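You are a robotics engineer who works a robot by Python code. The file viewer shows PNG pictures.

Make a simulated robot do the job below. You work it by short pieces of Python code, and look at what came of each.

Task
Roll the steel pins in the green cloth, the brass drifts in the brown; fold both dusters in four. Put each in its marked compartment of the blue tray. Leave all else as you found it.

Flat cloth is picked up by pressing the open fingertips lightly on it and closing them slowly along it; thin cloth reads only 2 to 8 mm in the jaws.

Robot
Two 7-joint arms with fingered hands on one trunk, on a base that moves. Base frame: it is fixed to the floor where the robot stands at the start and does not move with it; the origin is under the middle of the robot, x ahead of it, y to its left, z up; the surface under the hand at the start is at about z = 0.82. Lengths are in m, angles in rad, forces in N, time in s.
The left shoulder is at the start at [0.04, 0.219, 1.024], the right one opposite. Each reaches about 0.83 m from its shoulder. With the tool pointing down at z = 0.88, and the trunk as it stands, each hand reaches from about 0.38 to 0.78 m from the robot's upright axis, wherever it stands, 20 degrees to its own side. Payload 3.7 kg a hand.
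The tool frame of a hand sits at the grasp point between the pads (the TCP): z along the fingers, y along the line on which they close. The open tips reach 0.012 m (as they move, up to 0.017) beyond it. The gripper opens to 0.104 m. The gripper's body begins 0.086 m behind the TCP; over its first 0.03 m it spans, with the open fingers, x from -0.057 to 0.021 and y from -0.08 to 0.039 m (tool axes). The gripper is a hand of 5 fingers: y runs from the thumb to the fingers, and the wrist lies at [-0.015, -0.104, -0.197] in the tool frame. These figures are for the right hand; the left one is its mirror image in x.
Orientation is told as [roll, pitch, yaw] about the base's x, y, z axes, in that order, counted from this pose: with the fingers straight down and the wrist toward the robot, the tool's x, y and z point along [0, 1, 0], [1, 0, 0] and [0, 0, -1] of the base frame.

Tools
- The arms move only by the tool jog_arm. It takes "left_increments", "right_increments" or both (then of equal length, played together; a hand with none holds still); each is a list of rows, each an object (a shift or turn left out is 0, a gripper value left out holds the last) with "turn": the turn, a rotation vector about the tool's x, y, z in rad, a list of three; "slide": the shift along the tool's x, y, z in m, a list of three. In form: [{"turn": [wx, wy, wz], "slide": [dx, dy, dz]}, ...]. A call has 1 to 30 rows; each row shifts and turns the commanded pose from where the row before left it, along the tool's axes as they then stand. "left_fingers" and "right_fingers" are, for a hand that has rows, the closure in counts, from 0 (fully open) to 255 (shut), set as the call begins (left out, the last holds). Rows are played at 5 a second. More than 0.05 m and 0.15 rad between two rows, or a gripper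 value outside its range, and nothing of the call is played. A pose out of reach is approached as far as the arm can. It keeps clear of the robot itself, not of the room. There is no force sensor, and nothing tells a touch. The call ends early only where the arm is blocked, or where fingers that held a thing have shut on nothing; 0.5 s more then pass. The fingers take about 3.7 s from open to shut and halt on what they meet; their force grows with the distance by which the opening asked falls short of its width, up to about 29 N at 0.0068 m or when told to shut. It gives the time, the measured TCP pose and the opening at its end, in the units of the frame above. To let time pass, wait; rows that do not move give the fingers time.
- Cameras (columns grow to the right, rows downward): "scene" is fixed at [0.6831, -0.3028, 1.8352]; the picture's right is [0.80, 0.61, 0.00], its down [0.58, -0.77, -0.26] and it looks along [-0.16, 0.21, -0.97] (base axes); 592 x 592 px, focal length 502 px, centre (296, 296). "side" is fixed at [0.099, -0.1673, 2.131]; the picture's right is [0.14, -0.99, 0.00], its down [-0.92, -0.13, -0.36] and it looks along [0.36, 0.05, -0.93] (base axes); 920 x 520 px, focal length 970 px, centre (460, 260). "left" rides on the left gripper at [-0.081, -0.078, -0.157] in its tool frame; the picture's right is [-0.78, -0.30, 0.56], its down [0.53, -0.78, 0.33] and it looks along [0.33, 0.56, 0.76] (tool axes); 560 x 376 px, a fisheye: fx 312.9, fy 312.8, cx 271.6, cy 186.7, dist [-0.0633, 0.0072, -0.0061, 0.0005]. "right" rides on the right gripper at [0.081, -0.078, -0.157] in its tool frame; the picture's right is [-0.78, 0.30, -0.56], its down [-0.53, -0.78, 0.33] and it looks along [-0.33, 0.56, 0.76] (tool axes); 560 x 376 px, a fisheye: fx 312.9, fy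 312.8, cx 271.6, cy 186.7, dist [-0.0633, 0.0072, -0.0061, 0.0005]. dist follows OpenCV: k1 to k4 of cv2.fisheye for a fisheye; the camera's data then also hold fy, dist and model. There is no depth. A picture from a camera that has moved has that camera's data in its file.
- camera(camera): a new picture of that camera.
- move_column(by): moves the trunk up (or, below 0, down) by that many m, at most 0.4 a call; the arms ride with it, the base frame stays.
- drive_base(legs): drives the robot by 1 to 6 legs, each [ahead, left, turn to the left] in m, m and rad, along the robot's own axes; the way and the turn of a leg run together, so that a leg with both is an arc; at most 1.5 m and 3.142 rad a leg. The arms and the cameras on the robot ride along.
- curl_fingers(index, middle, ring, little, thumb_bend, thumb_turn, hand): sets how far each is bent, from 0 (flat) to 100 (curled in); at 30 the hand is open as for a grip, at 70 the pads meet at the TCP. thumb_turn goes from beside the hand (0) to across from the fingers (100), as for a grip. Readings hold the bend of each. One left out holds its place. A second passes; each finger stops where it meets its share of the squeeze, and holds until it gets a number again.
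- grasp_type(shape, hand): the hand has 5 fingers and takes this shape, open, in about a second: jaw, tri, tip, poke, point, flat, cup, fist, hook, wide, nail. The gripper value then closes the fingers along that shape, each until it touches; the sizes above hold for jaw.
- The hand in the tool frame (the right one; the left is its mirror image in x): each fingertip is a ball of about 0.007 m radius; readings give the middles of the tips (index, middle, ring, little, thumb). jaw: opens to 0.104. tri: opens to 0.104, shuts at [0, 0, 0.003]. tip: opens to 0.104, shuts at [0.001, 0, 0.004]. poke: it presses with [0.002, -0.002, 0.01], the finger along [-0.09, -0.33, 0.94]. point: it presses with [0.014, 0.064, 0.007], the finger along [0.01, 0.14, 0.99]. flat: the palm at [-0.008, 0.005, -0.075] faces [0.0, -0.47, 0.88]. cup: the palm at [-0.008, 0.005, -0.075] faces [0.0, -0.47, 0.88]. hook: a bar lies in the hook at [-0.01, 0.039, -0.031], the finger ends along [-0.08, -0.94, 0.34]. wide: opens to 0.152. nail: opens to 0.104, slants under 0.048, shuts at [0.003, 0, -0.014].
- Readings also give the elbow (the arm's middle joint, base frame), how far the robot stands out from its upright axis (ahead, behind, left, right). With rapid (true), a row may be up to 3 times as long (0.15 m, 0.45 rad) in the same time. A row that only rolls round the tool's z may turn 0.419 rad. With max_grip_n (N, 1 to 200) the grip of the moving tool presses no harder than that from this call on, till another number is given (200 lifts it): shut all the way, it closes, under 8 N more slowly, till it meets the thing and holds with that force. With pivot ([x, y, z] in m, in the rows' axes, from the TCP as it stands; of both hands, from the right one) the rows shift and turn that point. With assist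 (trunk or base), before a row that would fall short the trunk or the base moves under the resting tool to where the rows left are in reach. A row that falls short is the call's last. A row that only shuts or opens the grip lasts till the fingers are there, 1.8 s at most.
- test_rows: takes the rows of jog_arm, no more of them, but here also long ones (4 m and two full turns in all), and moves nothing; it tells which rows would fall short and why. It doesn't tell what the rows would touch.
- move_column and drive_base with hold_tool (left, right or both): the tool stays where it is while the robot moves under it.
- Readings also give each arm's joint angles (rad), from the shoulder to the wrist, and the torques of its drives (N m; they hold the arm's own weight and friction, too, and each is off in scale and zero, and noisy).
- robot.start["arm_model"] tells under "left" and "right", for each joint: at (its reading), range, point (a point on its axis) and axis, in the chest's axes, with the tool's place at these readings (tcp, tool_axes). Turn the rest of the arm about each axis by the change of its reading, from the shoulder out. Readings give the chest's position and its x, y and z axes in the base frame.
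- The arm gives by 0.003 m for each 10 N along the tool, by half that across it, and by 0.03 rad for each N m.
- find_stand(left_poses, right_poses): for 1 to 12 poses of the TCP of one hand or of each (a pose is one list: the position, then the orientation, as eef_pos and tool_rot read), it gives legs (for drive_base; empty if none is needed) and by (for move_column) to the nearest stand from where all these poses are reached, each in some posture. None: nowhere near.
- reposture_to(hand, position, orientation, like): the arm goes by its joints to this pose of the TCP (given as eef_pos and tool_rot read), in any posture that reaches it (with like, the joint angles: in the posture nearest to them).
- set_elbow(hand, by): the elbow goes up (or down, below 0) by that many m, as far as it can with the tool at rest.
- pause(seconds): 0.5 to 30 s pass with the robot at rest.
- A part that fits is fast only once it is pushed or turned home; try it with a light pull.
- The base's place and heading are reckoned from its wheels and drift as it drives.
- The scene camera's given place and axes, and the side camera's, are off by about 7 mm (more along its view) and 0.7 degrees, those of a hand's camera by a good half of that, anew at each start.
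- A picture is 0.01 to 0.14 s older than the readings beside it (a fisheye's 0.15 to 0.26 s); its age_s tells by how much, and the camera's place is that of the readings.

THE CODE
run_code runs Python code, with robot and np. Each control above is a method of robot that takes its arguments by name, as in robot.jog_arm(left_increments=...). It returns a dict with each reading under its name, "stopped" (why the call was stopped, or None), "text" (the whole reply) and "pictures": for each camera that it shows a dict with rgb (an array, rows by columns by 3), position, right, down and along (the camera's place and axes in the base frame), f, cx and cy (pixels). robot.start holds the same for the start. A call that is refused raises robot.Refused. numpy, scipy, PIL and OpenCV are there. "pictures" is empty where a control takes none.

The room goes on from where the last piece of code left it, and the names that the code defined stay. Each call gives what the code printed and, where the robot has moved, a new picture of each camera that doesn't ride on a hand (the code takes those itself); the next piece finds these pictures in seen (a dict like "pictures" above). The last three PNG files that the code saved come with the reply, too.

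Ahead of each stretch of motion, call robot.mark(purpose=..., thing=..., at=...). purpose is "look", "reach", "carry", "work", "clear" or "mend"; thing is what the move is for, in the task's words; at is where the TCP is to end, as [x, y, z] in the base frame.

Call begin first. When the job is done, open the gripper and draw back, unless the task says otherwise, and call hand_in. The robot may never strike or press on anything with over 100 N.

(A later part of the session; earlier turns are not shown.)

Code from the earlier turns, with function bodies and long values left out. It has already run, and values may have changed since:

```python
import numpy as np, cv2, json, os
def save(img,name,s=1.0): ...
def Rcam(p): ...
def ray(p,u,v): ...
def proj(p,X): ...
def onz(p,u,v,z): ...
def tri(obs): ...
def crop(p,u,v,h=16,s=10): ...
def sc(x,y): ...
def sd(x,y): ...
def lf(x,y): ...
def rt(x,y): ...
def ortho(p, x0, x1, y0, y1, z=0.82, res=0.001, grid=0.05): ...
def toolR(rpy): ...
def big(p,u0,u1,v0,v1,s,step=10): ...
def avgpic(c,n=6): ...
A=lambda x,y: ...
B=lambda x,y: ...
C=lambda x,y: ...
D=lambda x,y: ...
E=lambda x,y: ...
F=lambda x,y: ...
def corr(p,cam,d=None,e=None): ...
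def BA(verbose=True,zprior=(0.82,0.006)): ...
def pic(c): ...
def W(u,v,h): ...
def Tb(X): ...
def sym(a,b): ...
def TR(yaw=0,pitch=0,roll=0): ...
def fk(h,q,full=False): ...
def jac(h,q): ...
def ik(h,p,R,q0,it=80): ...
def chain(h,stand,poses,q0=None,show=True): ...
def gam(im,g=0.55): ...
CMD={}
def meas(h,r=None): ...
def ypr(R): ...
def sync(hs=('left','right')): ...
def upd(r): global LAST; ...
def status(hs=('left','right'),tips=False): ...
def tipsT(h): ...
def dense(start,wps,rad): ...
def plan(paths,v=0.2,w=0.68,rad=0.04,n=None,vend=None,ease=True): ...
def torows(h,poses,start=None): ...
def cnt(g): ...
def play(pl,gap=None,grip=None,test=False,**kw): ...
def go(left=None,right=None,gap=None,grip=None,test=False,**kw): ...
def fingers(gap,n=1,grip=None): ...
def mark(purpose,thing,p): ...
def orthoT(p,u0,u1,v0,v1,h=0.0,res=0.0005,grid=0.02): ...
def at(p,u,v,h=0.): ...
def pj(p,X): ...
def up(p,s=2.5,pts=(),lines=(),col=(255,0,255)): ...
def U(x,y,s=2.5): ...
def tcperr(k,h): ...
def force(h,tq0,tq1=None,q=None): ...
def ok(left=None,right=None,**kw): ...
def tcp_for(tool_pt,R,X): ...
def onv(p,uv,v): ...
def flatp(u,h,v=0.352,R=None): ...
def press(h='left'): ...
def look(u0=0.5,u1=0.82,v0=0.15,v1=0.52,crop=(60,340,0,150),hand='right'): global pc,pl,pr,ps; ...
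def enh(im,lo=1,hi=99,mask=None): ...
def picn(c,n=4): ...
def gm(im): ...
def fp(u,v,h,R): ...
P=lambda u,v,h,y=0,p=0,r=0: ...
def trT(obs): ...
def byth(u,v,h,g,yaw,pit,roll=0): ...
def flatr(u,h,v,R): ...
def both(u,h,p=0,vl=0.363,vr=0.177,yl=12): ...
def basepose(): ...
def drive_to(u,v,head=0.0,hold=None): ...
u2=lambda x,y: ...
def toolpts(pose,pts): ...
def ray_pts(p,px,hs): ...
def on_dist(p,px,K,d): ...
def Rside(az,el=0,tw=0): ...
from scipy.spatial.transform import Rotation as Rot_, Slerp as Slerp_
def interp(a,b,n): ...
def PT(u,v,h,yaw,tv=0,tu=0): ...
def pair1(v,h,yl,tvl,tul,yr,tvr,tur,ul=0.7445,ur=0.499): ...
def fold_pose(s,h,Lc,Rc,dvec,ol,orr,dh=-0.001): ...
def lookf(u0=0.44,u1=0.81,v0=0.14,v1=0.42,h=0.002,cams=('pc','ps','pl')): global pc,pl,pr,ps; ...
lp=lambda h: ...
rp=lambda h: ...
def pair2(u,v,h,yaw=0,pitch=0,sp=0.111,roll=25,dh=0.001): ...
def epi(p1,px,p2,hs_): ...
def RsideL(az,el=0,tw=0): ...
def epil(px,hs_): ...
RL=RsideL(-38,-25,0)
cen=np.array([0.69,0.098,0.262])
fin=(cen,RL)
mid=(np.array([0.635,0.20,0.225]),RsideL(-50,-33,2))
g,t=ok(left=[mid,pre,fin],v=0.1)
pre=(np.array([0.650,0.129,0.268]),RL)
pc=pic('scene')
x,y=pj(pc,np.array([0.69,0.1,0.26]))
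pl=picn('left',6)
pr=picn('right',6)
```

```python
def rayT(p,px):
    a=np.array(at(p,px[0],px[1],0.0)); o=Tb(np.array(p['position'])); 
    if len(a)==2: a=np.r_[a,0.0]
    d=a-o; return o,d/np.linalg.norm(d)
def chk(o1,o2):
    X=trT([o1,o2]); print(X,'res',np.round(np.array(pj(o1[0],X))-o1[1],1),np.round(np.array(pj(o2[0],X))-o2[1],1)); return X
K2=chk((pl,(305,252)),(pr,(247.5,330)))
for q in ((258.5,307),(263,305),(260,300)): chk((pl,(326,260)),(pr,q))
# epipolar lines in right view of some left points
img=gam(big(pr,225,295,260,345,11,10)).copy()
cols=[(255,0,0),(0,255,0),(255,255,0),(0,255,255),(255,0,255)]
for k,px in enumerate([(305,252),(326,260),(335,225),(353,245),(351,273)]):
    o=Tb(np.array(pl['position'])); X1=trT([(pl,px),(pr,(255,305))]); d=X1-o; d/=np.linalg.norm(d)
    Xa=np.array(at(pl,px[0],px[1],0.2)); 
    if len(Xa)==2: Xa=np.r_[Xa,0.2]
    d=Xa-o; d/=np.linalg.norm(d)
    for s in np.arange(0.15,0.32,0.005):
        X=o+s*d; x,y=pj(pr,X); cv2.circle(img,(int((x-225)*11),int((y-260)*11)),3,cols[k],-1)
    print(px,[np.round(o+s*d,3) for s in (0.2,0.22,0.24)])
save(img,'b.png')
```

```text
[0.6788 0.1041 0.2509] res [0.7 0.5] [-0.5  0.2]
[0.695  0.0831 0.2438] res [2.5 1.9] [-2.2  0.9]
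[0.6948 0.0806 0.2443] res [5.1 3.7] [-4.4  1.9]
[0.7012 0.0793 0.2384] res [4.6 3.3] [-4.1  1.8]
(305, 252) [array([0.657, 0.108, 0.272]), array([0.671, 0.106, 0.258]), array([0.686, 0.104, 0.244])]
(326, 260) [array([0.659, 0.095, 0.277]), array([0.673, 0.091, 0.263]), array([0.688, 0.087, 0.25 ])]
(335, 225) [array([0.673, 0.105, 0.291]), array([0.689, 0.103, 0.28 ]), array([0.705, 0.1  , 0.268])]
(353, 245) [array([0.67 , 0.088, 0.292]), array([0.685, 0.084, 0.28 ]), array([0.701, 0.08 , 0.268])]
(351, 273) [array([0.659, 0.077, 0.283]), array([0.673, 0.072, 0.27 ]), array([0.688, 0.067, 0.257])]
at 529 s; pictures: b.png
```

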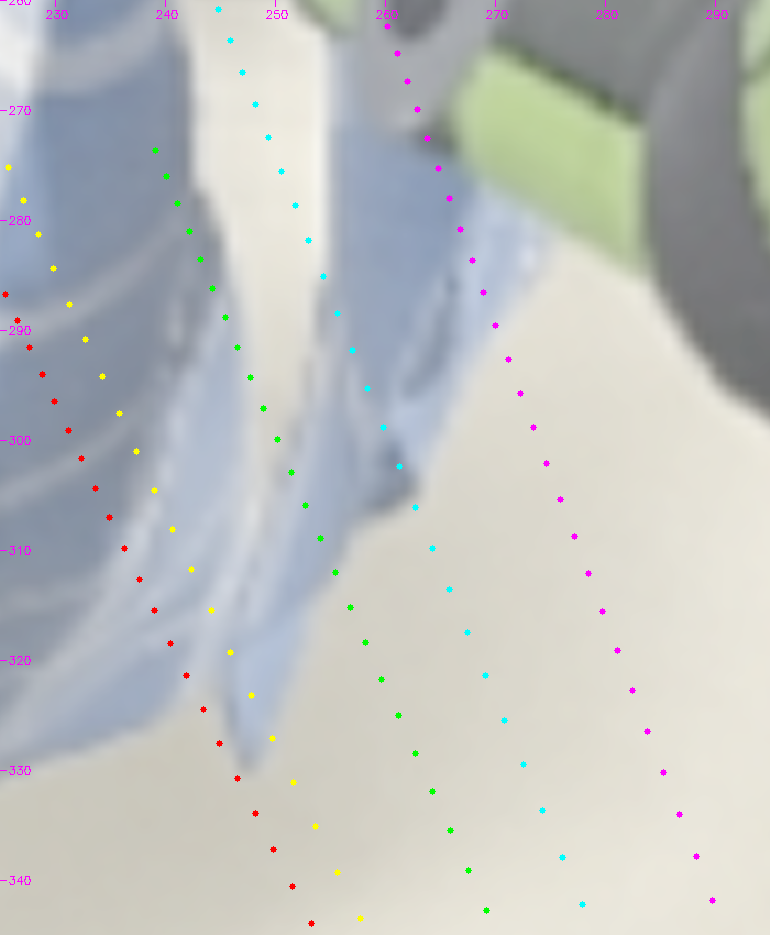

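```python
tgt=np.array([0.690,0.0965,0.260])-0.004*RL[:,2]-0.003*RL[:,1]
mark('mend','blue duster (one corner)',tgt)
go(left=[(tgt,RL)],gap={'left':0.021},v=0.05)
status(['left'],tips=True)
pl=picn('left',3); pr=picn('right',3)
save(gam(big(pl,220,400,150,320,5.2,10)),'a.png'); save(gam(big(pr,205,295,260,360,9,10)),'b.png')
```

```text
t 530.6 base [0.176 0.16 ] head -0.1 chest z 1.091
  left [0.6852 0.0954 0.2611] [ 51.9   0.2 -64.9] meas-cmd mm [-0.1 -1.  -0.6] gap 0.0204 bend [61.0, 93.0, 95.0, 96.0, 63.0, 100.0] 
      elbow [0.53 0.42 0.31] q [1.698, 0.178, -1.475, 2.002, 0.51, -1.864, 2.918] tq [18.14, 0.34, 6.24, 1.99, -1.22, 0.0, -0.2]
      tips [[0.6985, 0.107, 0.2589], [0.646, 0.1213, 0.2727], [0.6336, 0.1271, 0.2618], [0.6238, 0.1334, 0.2553], [0.6766, 0.0801, 0.2595]]
at 531 s; pictures: scene, side, a.png, b.png
```

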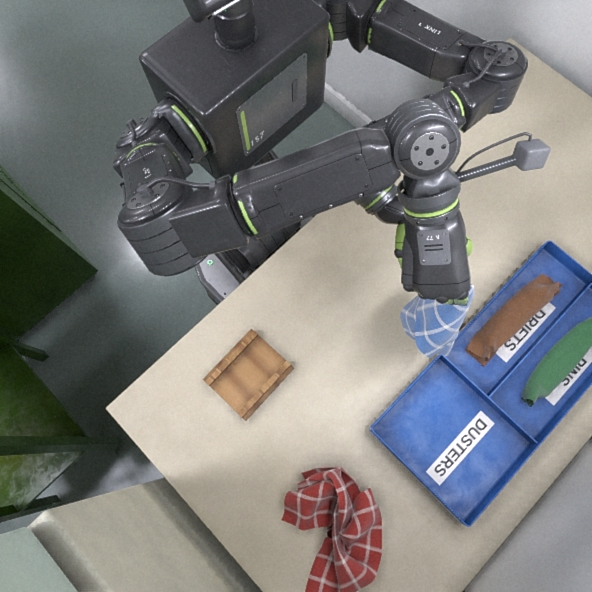

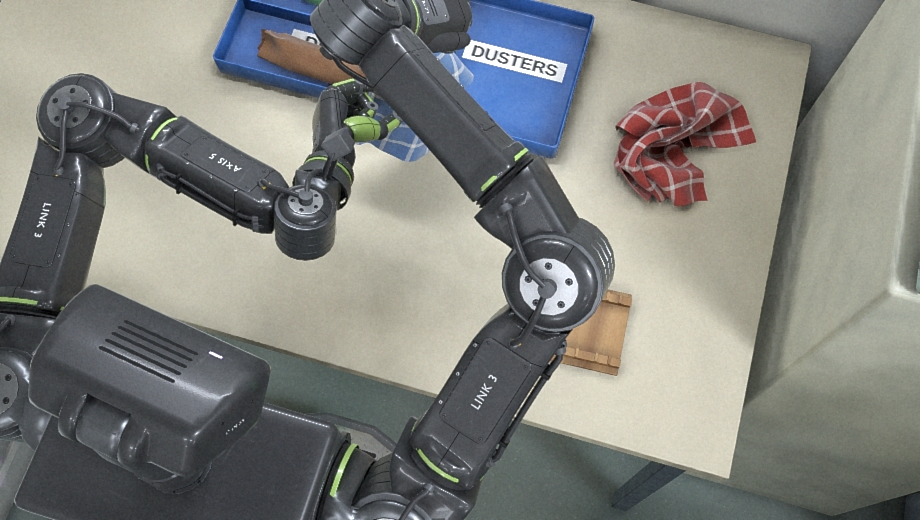

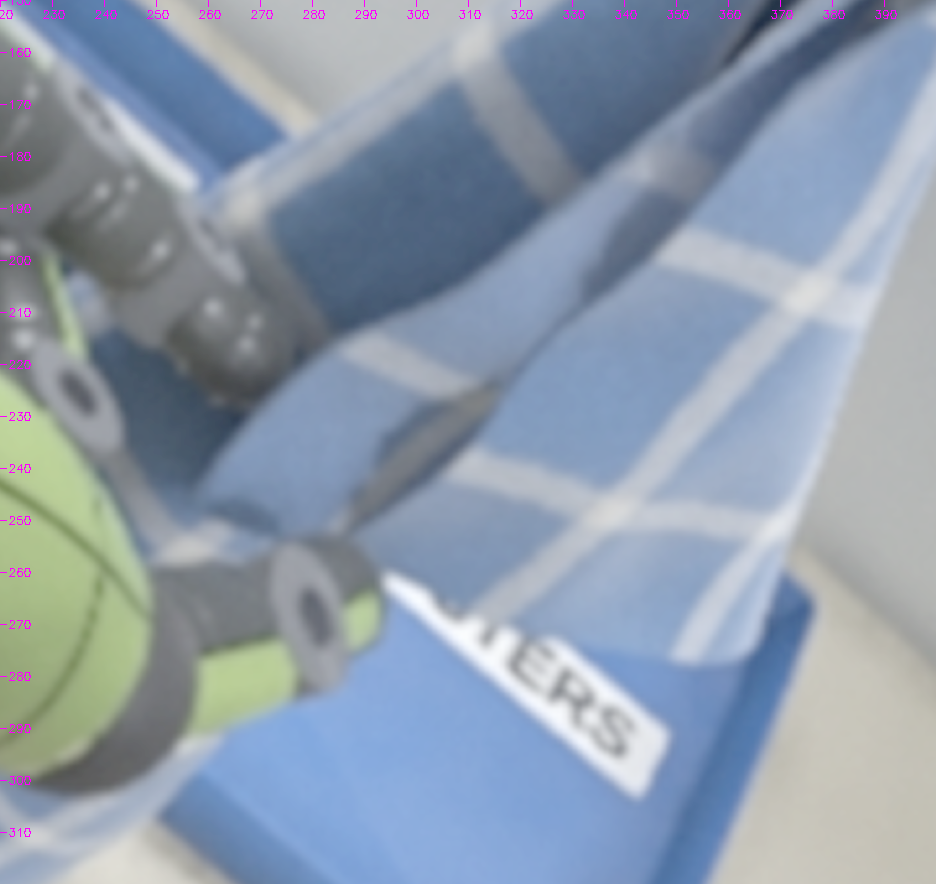

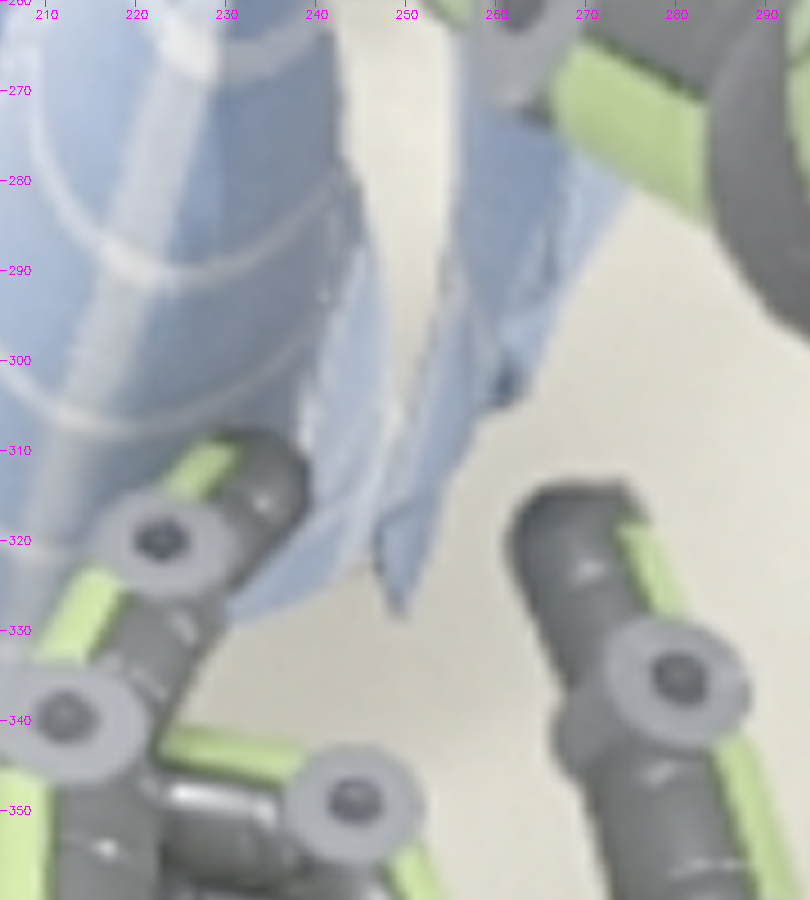

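```python
t2=CMD['left'][0]+0.002*RL[:,2]+np.array([0,0,0.001])
go(left=[(t2,RL)],gap={'left':0.0},grip=10,n=6)
fingers({'left':0.0},n=2,grip=10)
status(['left'],tips=True); tp=tipsT('left'); print('tip dist',np.linalg.norm(tp[0]-tp[4]))
pl=picn('left',3); pr=picn('right',3)
save(gam(big(pl,220,400,150,320,5.2,10)),'a.png'); save(gam(big(pr,205,295,260,360,9,10)),'b.png')
```

```text
t 534.0 base [0.176 0.16 ] head -0.1 chest z 1.091
  left [0.6862 0.0953 0.261 ] [ 51.9   0.3 -64.9] meas-cmd mm [-0.5  0.1 -0.8] gap 0.0 bend [70.0, 100.0, 100.0, 100.0, 70.0, 100.0] 
      elbow [0.53 0.42 0.31] q [1.696, 0.178, -1.475, 1.998, 0.508, -1.861, 2.916] tq [18.39, -0.23, 6.92, 2.43, -1.25, 0.1, -0.14]
      tips [[0.6918, 0.0948, 0.2613], [0.6405, 0.1292, 0.2776], [0.6279, 0.1358, 0.2663], [0.6211, 0.141, 0.2568], [0.6842, 0.088, 0.2575]]
tip dist 0.010846658471621617
at 534 s; pictures: scene, side, a.png, b.png
```

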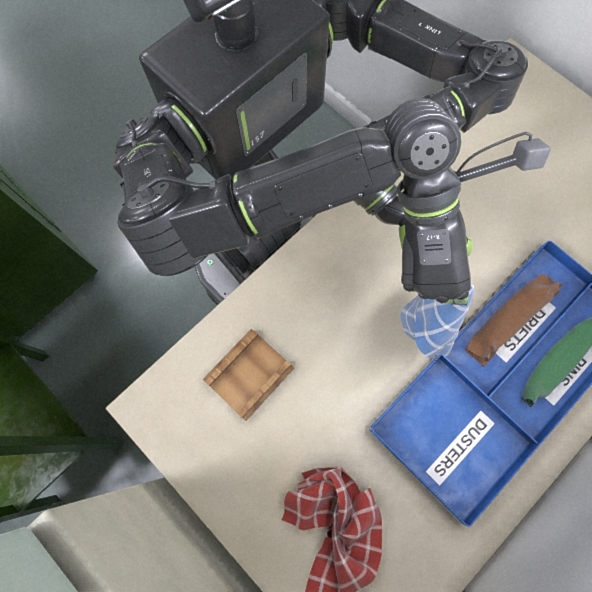

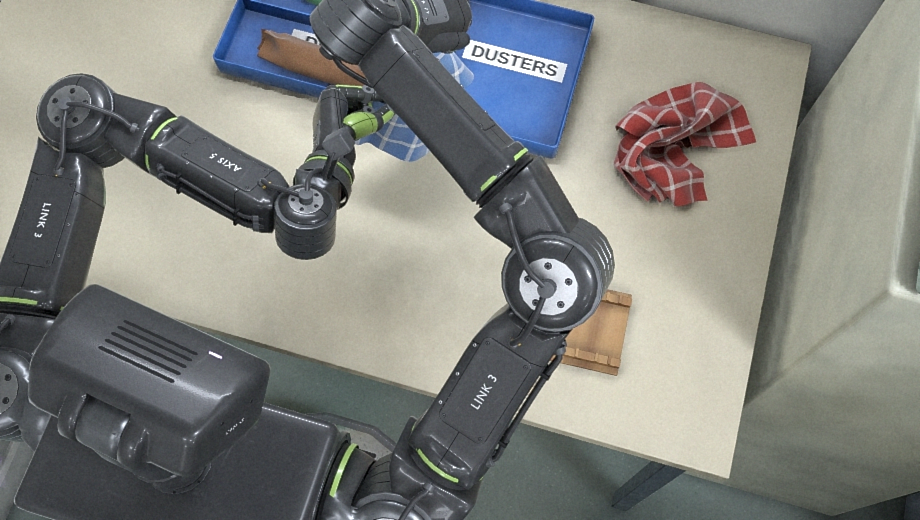

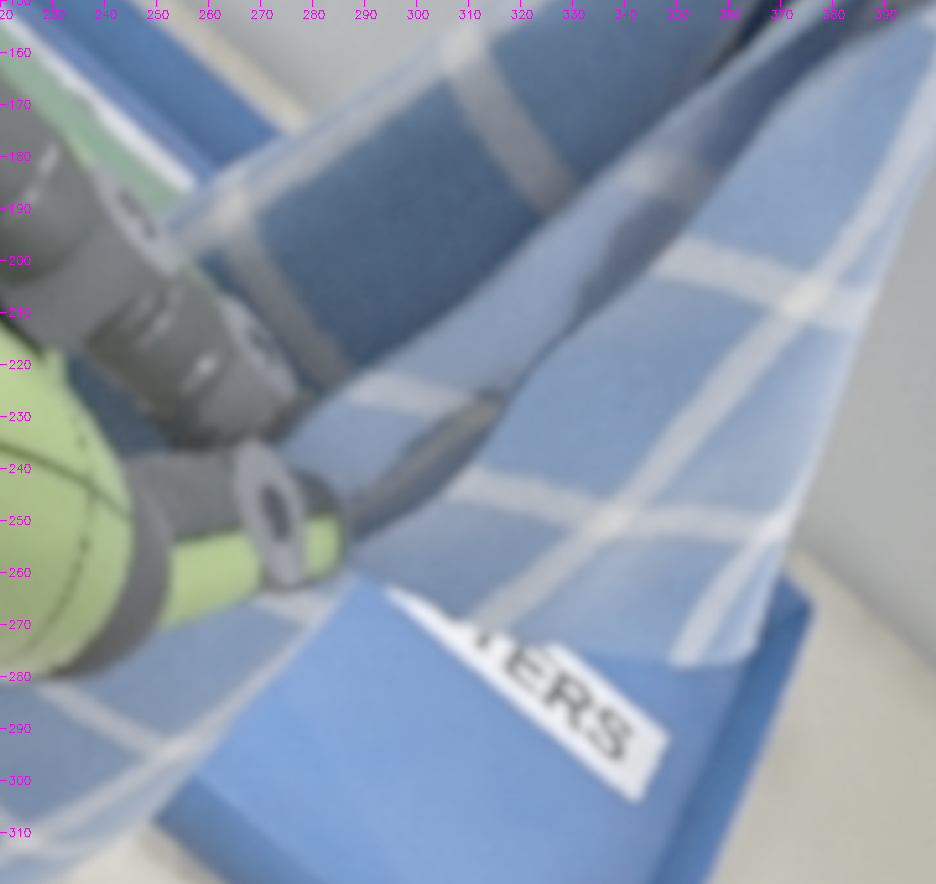

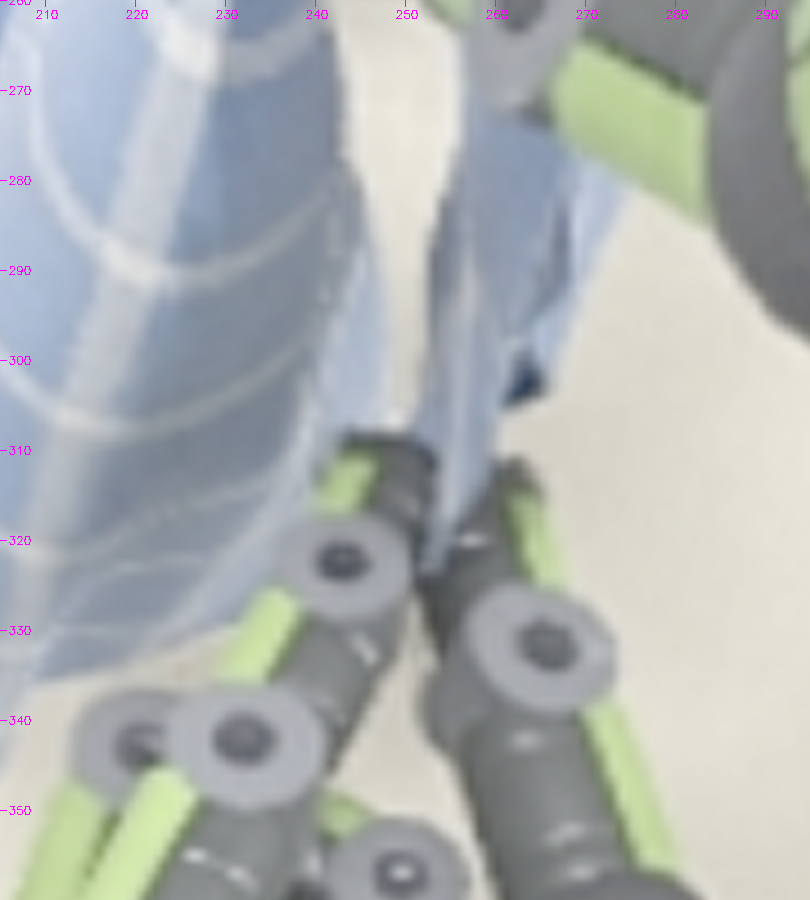

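```python
L1=(np.array([0.675,0.165,0.305]),RsideL(-60,-38,0))
g,t=ok(left=[L1],v=0.08); print(t[:300])
print('L cam,wrist',toolpts(L1,[[-0.081,-0.078,-0.157],[0.015,-0.104,-0.197]]))
if g:
    mark('mend','blue duster',L1[0])
    go(left=[L1],v=0.08)
    status(['left','right'])
    pl=pic('left'); pr=pic('right'); save(gam(pl['rgb']),'a.png',2); save(gam(pr['rgb']),'b.png',2)
```

```text
every row is in reach
L cam,wrist [[0.5705 0.19   0.4655]
 [0.5027 0.2554 0.4145]]
t 536.4 base [0.176 0.16 ] head -0.1 chest z 1.092
  left [0.6739 0.1646 0.3039] [ 30.2   0.4 -51.8] meas-cmd mm [-1.1 -0.4 -1.1] gap 0.0 bend [69.0, 100.0, 100.0, 100.0, 70.0, 100.0] 
      elbow [0.49 0.54 0.33] q [1.775, 0.579, -1.274, 2.094, 0.934, -1.477, 2.347] tq [17.47, -1.24, 6.11, 1.65, -1.08, 0.21, -0.23]
  right [0.7251 0.0788 0.3839] [-48.4   3.9  23.8] meas-cmd mm [ 0.1  0.4 -0.7] gap 0.0091 bend [70.0, 100.0, 100.0, 100.0, 67.0, 100.0] 
      elbow [ 0.44 -0.15  0.48] q [2.32, 0.353, -1.702, 1.372, -1.583, 1.655, -1.201] tq [14.79, 0.99, 5.32, -3.66, -1.06, -0.13, 0.04]
at 537 s; pictures: scene, side, a.png, b.png
```

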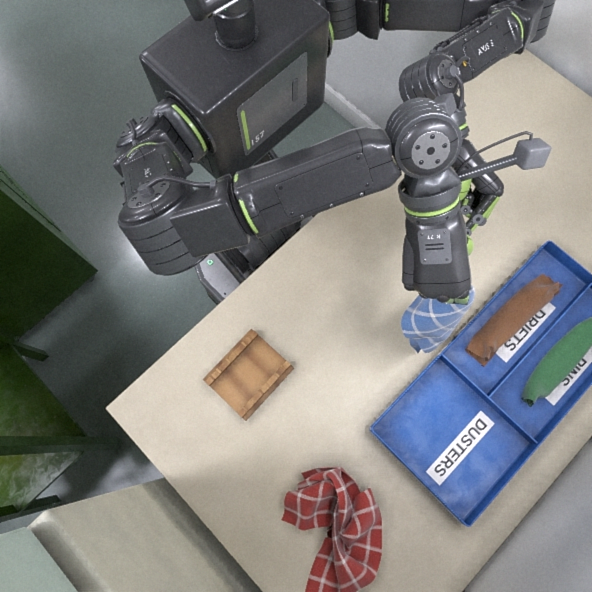

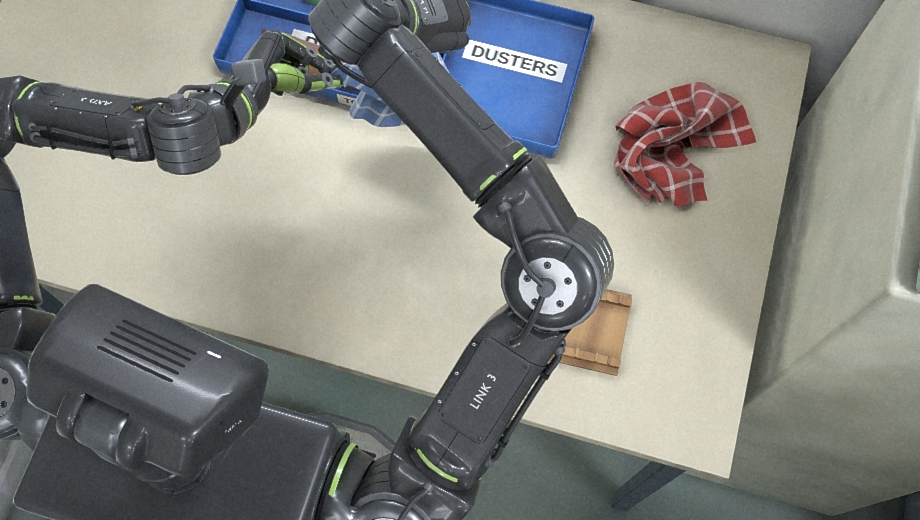

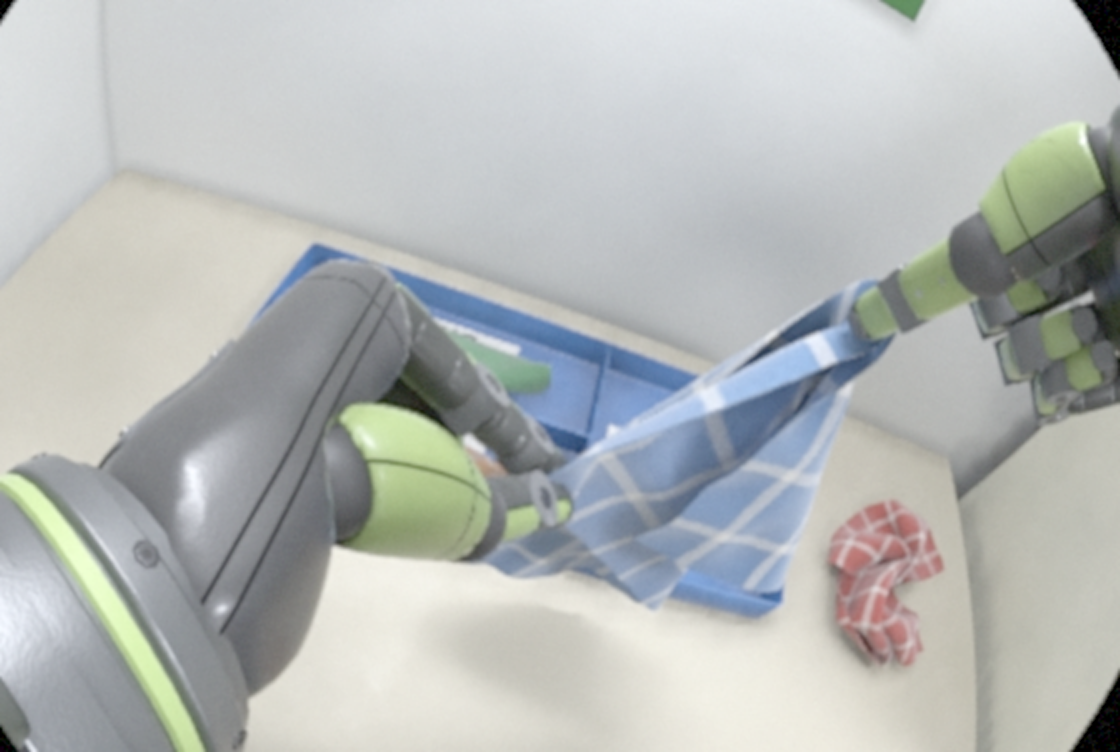

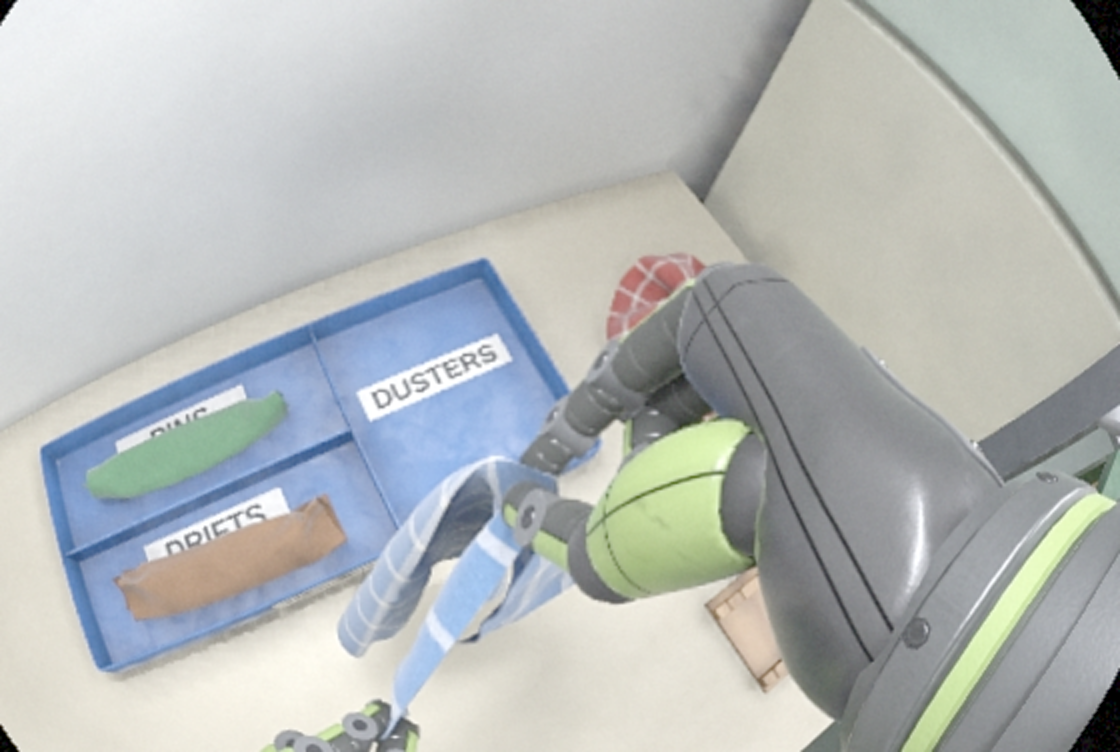

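```python
bp=basepose()
for az in (20,40,60,80,100):
    R1=(np.array([0.68,0.0,0.40]),interp(CMD['right'],(np.zeros(3),Rside(az,-28,0)),3)[0][1])
    R2=(np.array([0.62,0.04,0.25]),Rside(az,-28,0))
    L2=PT(0.69,0.27,0.44,-45,-25,25)
    print('az',az); g,t=ok(right=[R1,R2],left=[interp(CMD['left'],L2,2)[0],L2],v=0.12); print(g)
print(np.round(L2[1],2))
```

```text
az 20
True
az 40
right hand would fall short: row 11, 12 (row 11: joint 4 at its end (1 is at the shoulder); short by 0.003 m and 0.0 rad; the last pose is in reach with the trunk moved by -0.05 m; with assist the robot looks for a place from which the rows are in reach)
False
az 60
True
az 80
True
az 100
True
[[ 0.77  0.51  0.38]
 [ 0.64 -0.64 -0.42]
 [ 0.03  0.57 -0.82]]
at 538 s; pictures: scene, side
```

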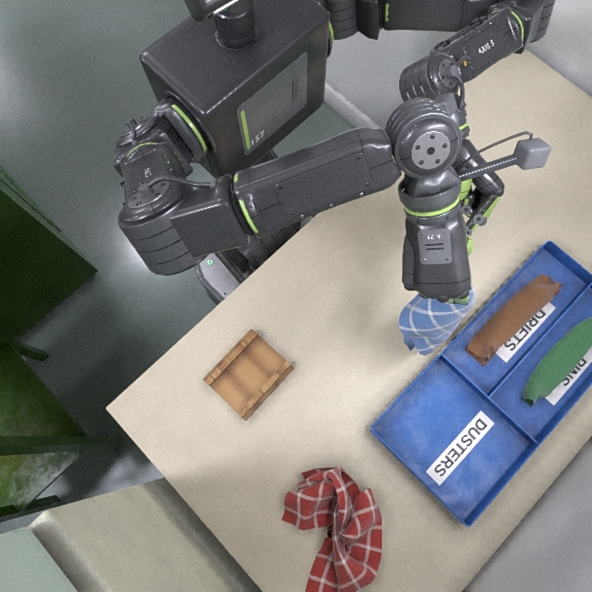

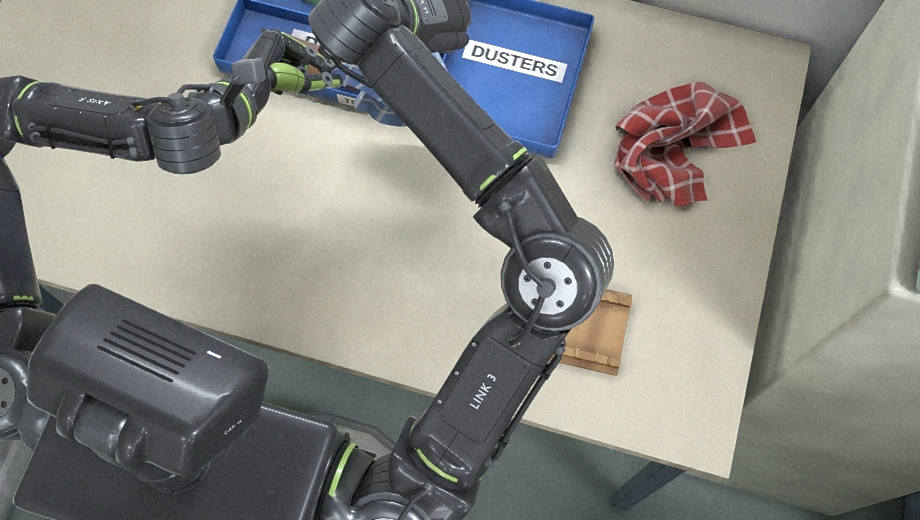

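```python
az=65
R1=(np.array([0.71,0.0,0.40]),interp(CMD['right'],(np.zeros(3),Rside(az,-28,0)),3)[0][1])
R2=(np.array([0.655,0.06,0.235]),Rside(az,-28,0))
L2=PT(0.70,0.25,0.46,-45,-25,25)
Lm=(np.array([0.675,0.225,0.36]),interp(CMD['left'],L2,2)[0][1])
g,t=ok(right=[R1,R2],left=[Lm,L2],v=0.12); print(t[:300])
if g:
    mark('mend','blue duster',L2[0])
    fingers({'right':0.03},n=3)
    go(right=[R1,R2],left=[Lm,L2],v=0.12)
    robot.pause(seconds=1.0); sync()
    status(['left','right'])
    pl=pic('left'); pr=pic('right'); save(gam(pl['rgb']),'a.png',2); save(gam(pr['rgb']),'b.png',2)
```

```text
every row is in reach
t 543.1 base [0.176 0.16 ] head -0.1 chest z 1.091
  left [0.6989 0.2492 0.4593] [-51.4 -34.9   1.9] meas-cmd mm [0. 0. 0.] gap 0.0 bend [70.0, 100.0, 100.0, 100.0, 70.0, 100.0] 
      elbow [0.44 0.58 0.37] q [1.93, 0.745, -1.086, 1.539, 1.765, -1.033, 0.072] tq [17.91, -2.75, 6.8, 1.46, -0.46, 1.59, -0.1]
  right [0.6553 0.0611 0.235 ] [-25.1  -0.3  61.9] meas-cmd mm [0. 0. 0.] gap 0.0317 bend [58.0, 93.0, 95.0, 96.0, 58.0, 100.0] 
      elbow [ 0.38 -0.33  0.32] q [1.885, 1.086, -1.74, 2.367, -2.489, 0.894, -0.606] tq [10.65, -1.23, 6.72, -1.2, -0.75, -0.36, -0.07]
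at 544 s; pictures: scene, side, a.png, b.png
```

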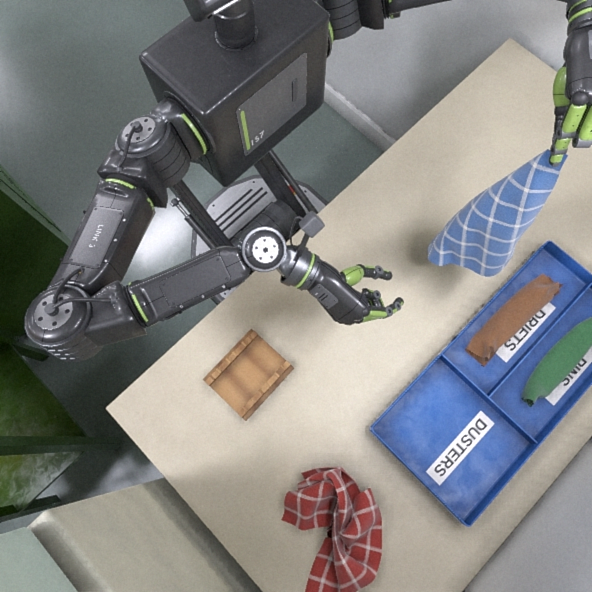

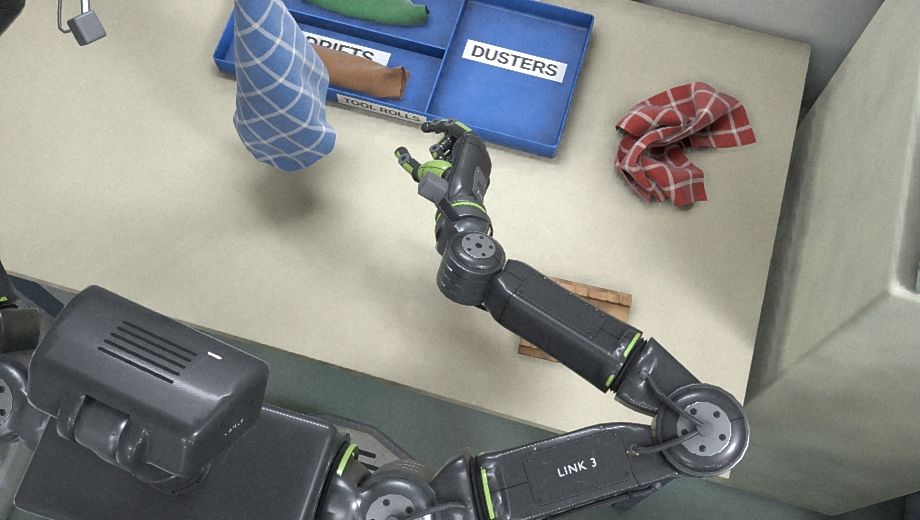

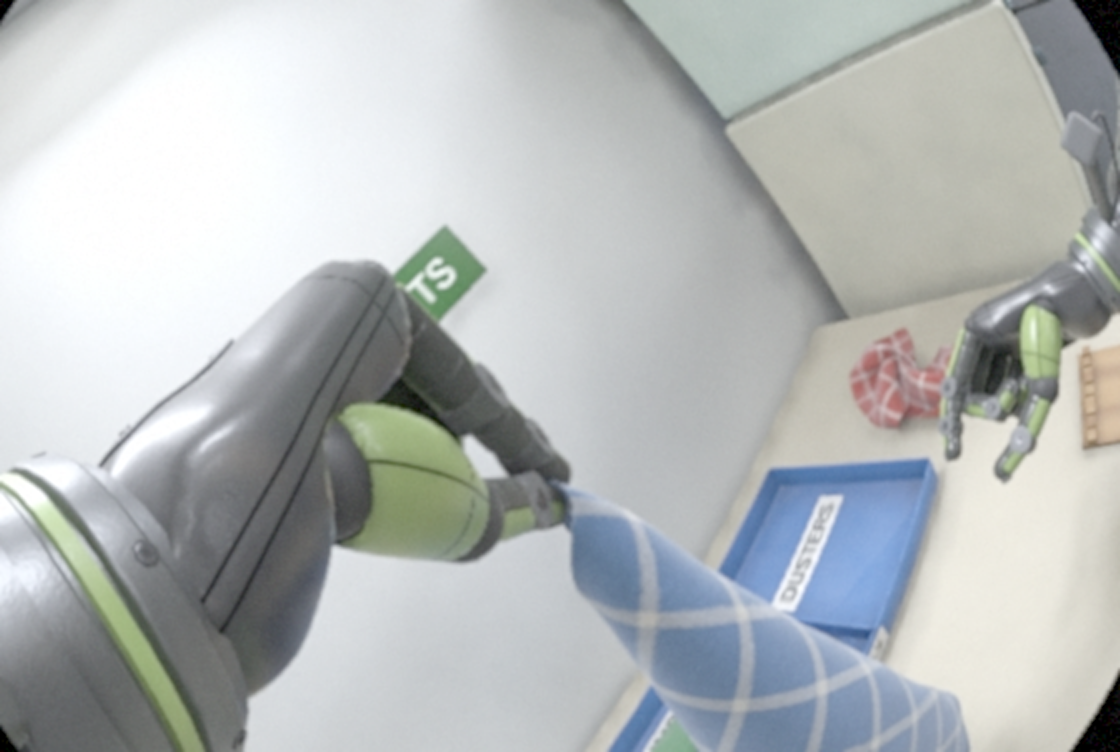

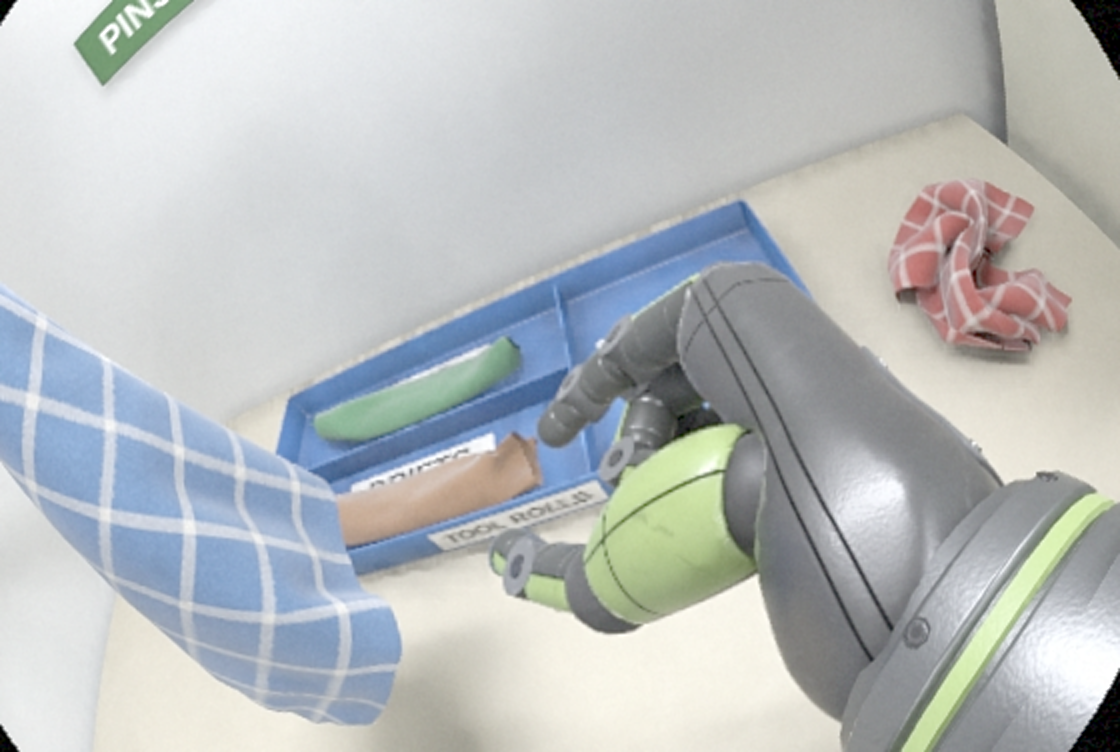

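```python
pl=picn('left',3); pr=picn('right',3); pc=picn('scene',4); ps=picn('side',4)
save(gam(big(pc,410,590,130,300,5.5,10)),'a.png'); save(gam(big(ps,210,360,0,190,5.5,10)),'b.png'); save(gam(big(pr,0,230,130,376,4.2,20)),'c.png')
```

```text
at 548 s; pictures: a.png, b.png, c.png
```

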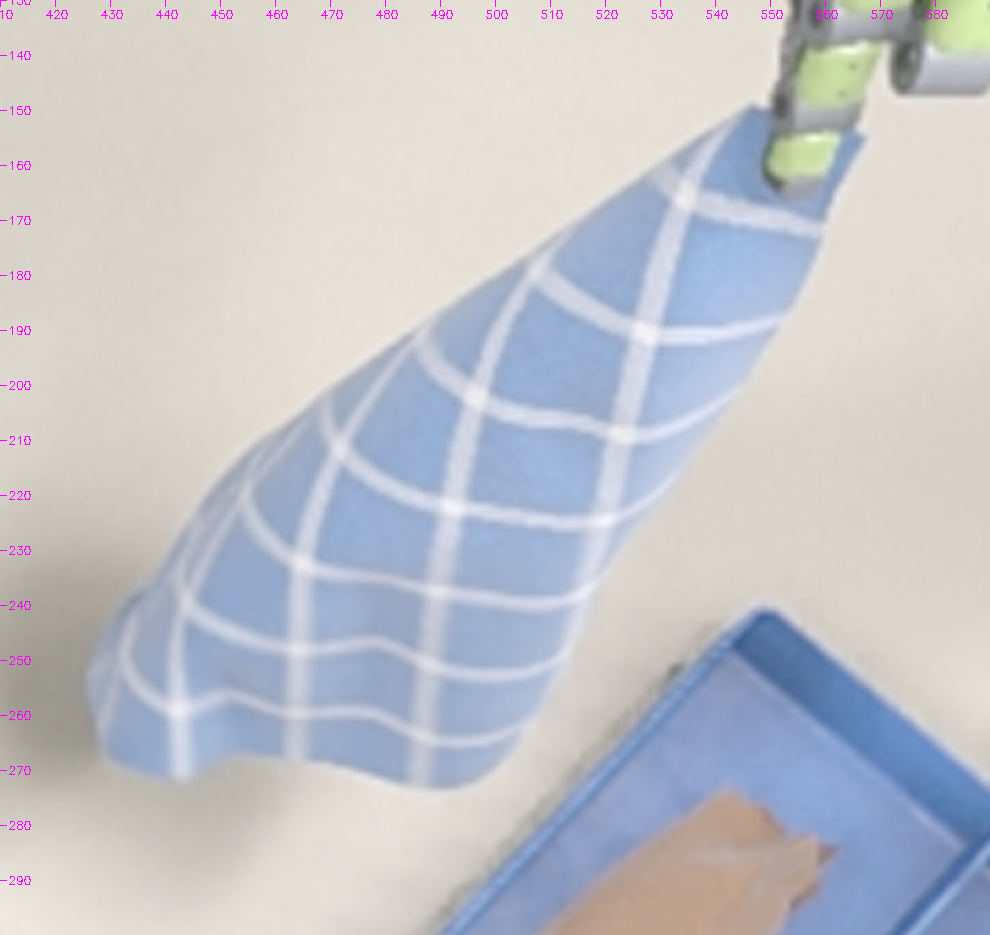

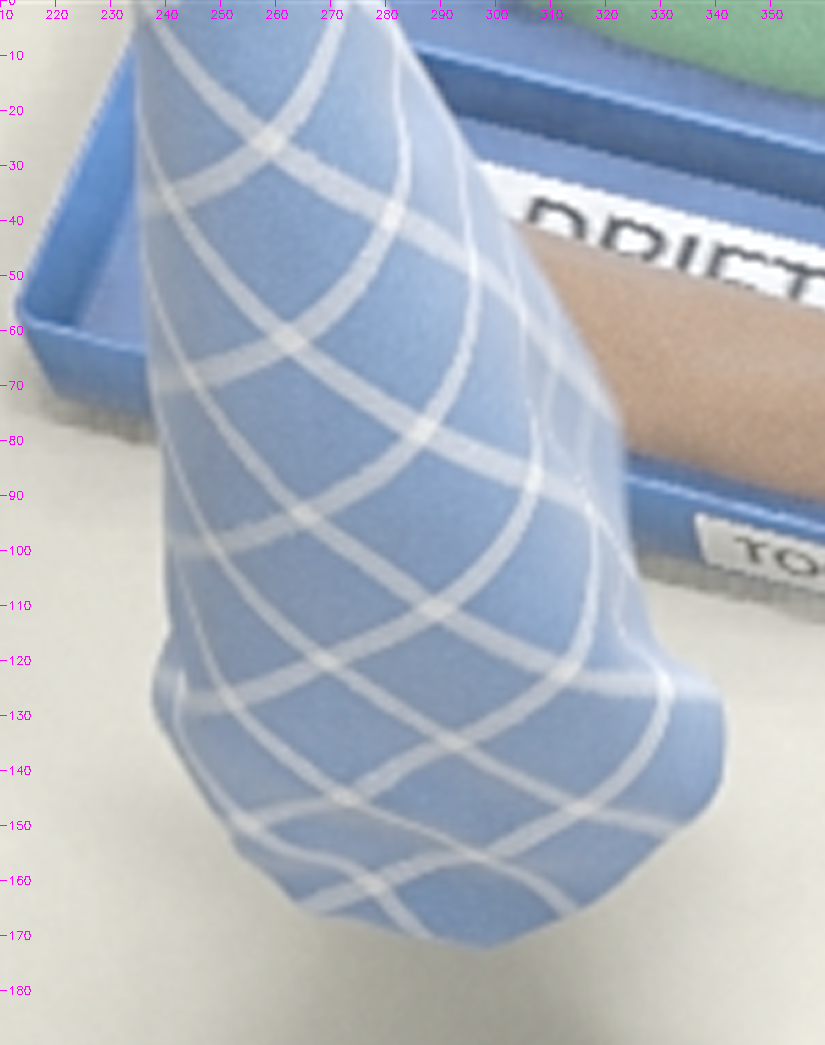

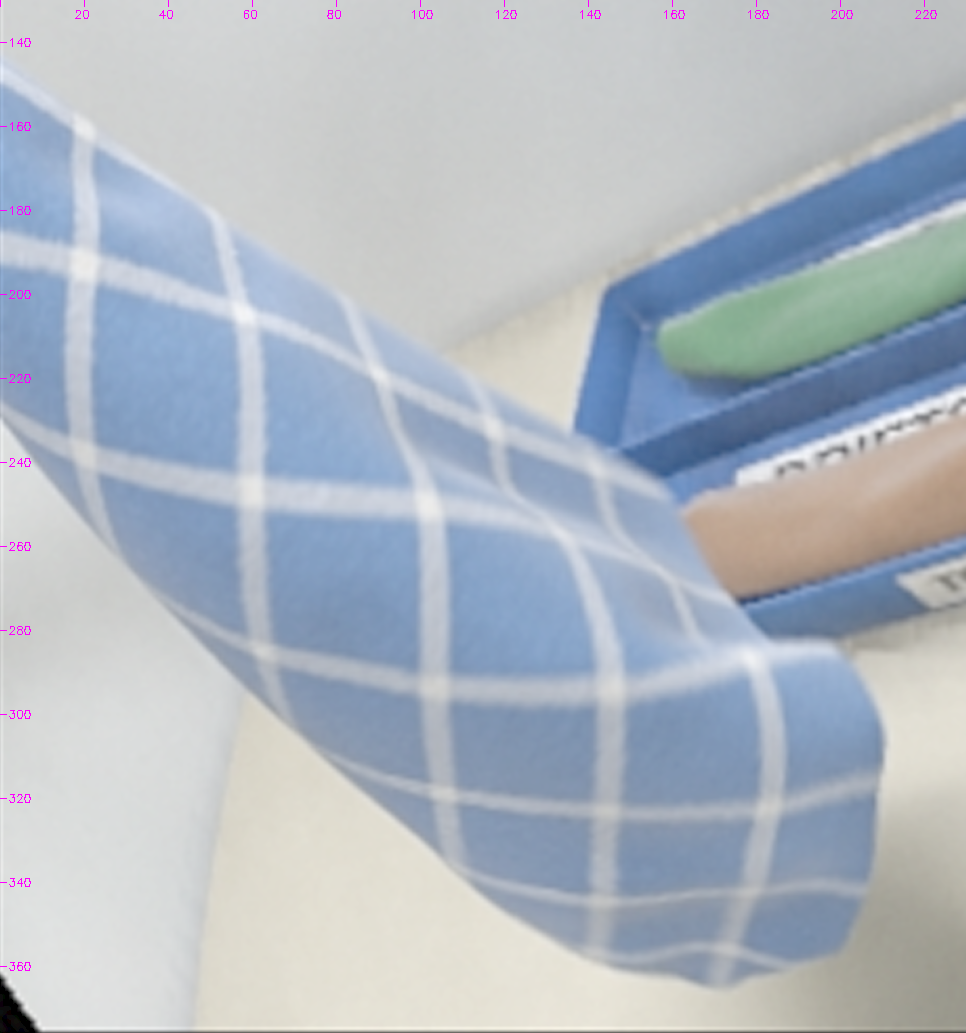

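```python
def rz(a): return Rot_.from_euler('z',a,degrees=True).as_matrix()
Rn=CMD['left'][1].copy()
for phi in (100,120,140):
  for pos in ((0.74,0.27,0.46),(0.72,0.36,0.46)):
    pos=np.array(pos); p0=CMD['left'][0]
    path=[(p0+(pos-p0)*k/4,rz(phi*k/4)@Rn) for k in range(1,5)]
    print(phi,pos); g,t=ok(left=path,v=0.12); print(g)
print(trT([(pc,(515,238)),(pr,(118,234))]),trT([(pc,(511,251)),(pr,(143,242))]),trT([(pc,(519,224)),(pr,(90,222))]),trT([(pc,(488,264)),(pr,(160,268))]))
```

```text
100 [0.74 0.27 0.46]
True
100 [0.72 0.36 0.46]
True
120 [0.74 0.27 0.46]
True
120 [0.72 0.36 0.46]
True
140 [0.74 0.27 0.46]
left hand would fall short: row 16, 17, 18 (row 16: the arm would meet the robot's body; short by 0.002 m and 0.105 rad; no clear posture reaches the last pose from here; it does with the base 0.141 m ahead and -0.141 to the left; with assist the robot looks for a place from which the rows are in reach)
False
140 [0.72 0.36 0.46]
left hand would fall short: row 18 (row 18: joint 3, 6 at its end (1 is at the shoulder); short by 0.005 m and 0.14 rad; no clear posture reaches the last pose from here; it does with the base 0.071 m ahead and -0.071 to the left; it does with the tool turned by [0.157, -0.175, -0.105] rad about the base axes; with assist the robot looks for a place from which the rows are in reach)
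False
[0.7457 0.267  0.2158] [0.7571 0.2629 0.1797] [0.7339 0.2678 0.2559] [0.7397 0.2467 0.1445]
at 551 s; pictures: scene, side
```

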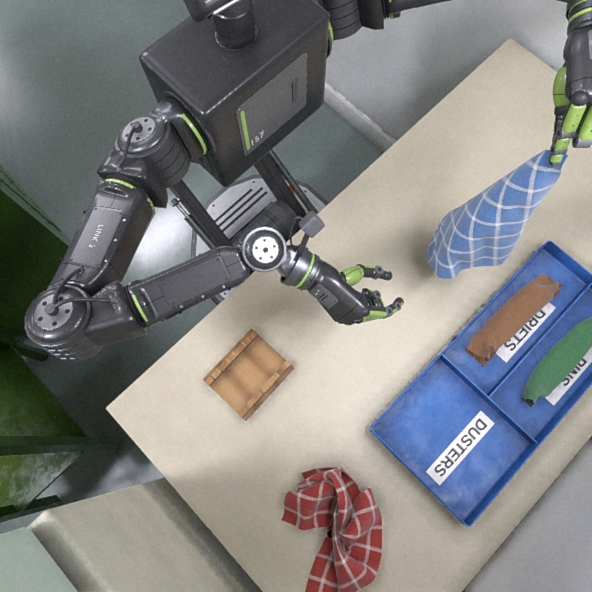

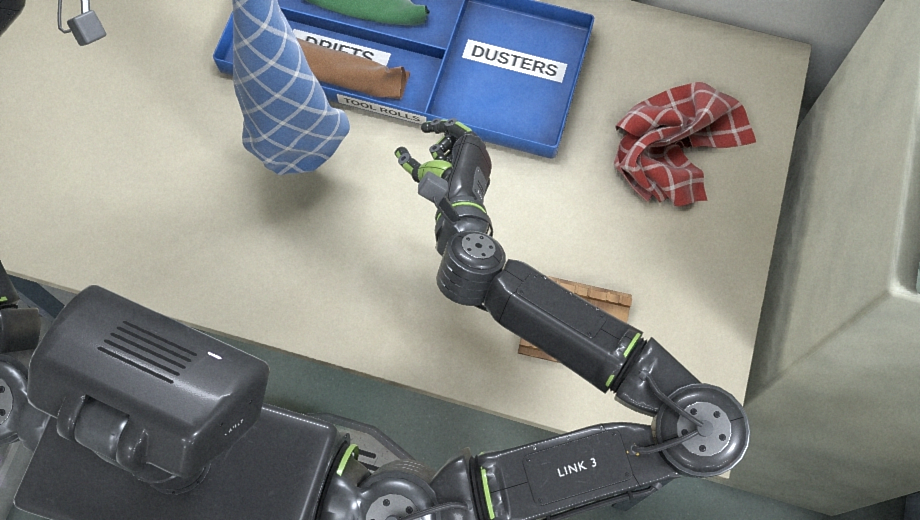

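```python
phi=115
for pos in ((0.75,0.22,0.48),(0.75,0.27,0.48)):
    pos=np.array(pos); p0=CMD['left'][0]
    path=[(p0+(pos-p0)*k/4,rz(phi*k/4)@Rn) for k in range(1,5)]
    print(pos,ok(left=path,v=0.12)[0])
    for az in (20,40,60):
        Rr=Rside(az,-26,0); k=pos+np.array([-0.05,0.05,-0.28])
        print('  az',az,ok(right=[(k-0.05*Rr[:,2],Rr),(k,Rr)],v=0.12)[0])
```

```text
left hand would fall short: row 15 (row 15: the arm is stretched; short by 0.004 m and 0.14 rad; no clear posture reaches the last pose from here; it does with the base 0.071 m ahead and -0.071 to the left; it does with the tool turned by [0.14, -0.454, -0.227] rad about the base axes; with assist the robot looks for a place from which the rows are in reach)
[0.75 0.22 0.48] False
  az 20 True
  az 40 True
  az 60 True
[0.75 0.27 0.48] True
  az 20 True
  az 40 True
  az 60 True
at 551 s; pictures: scene, side
```

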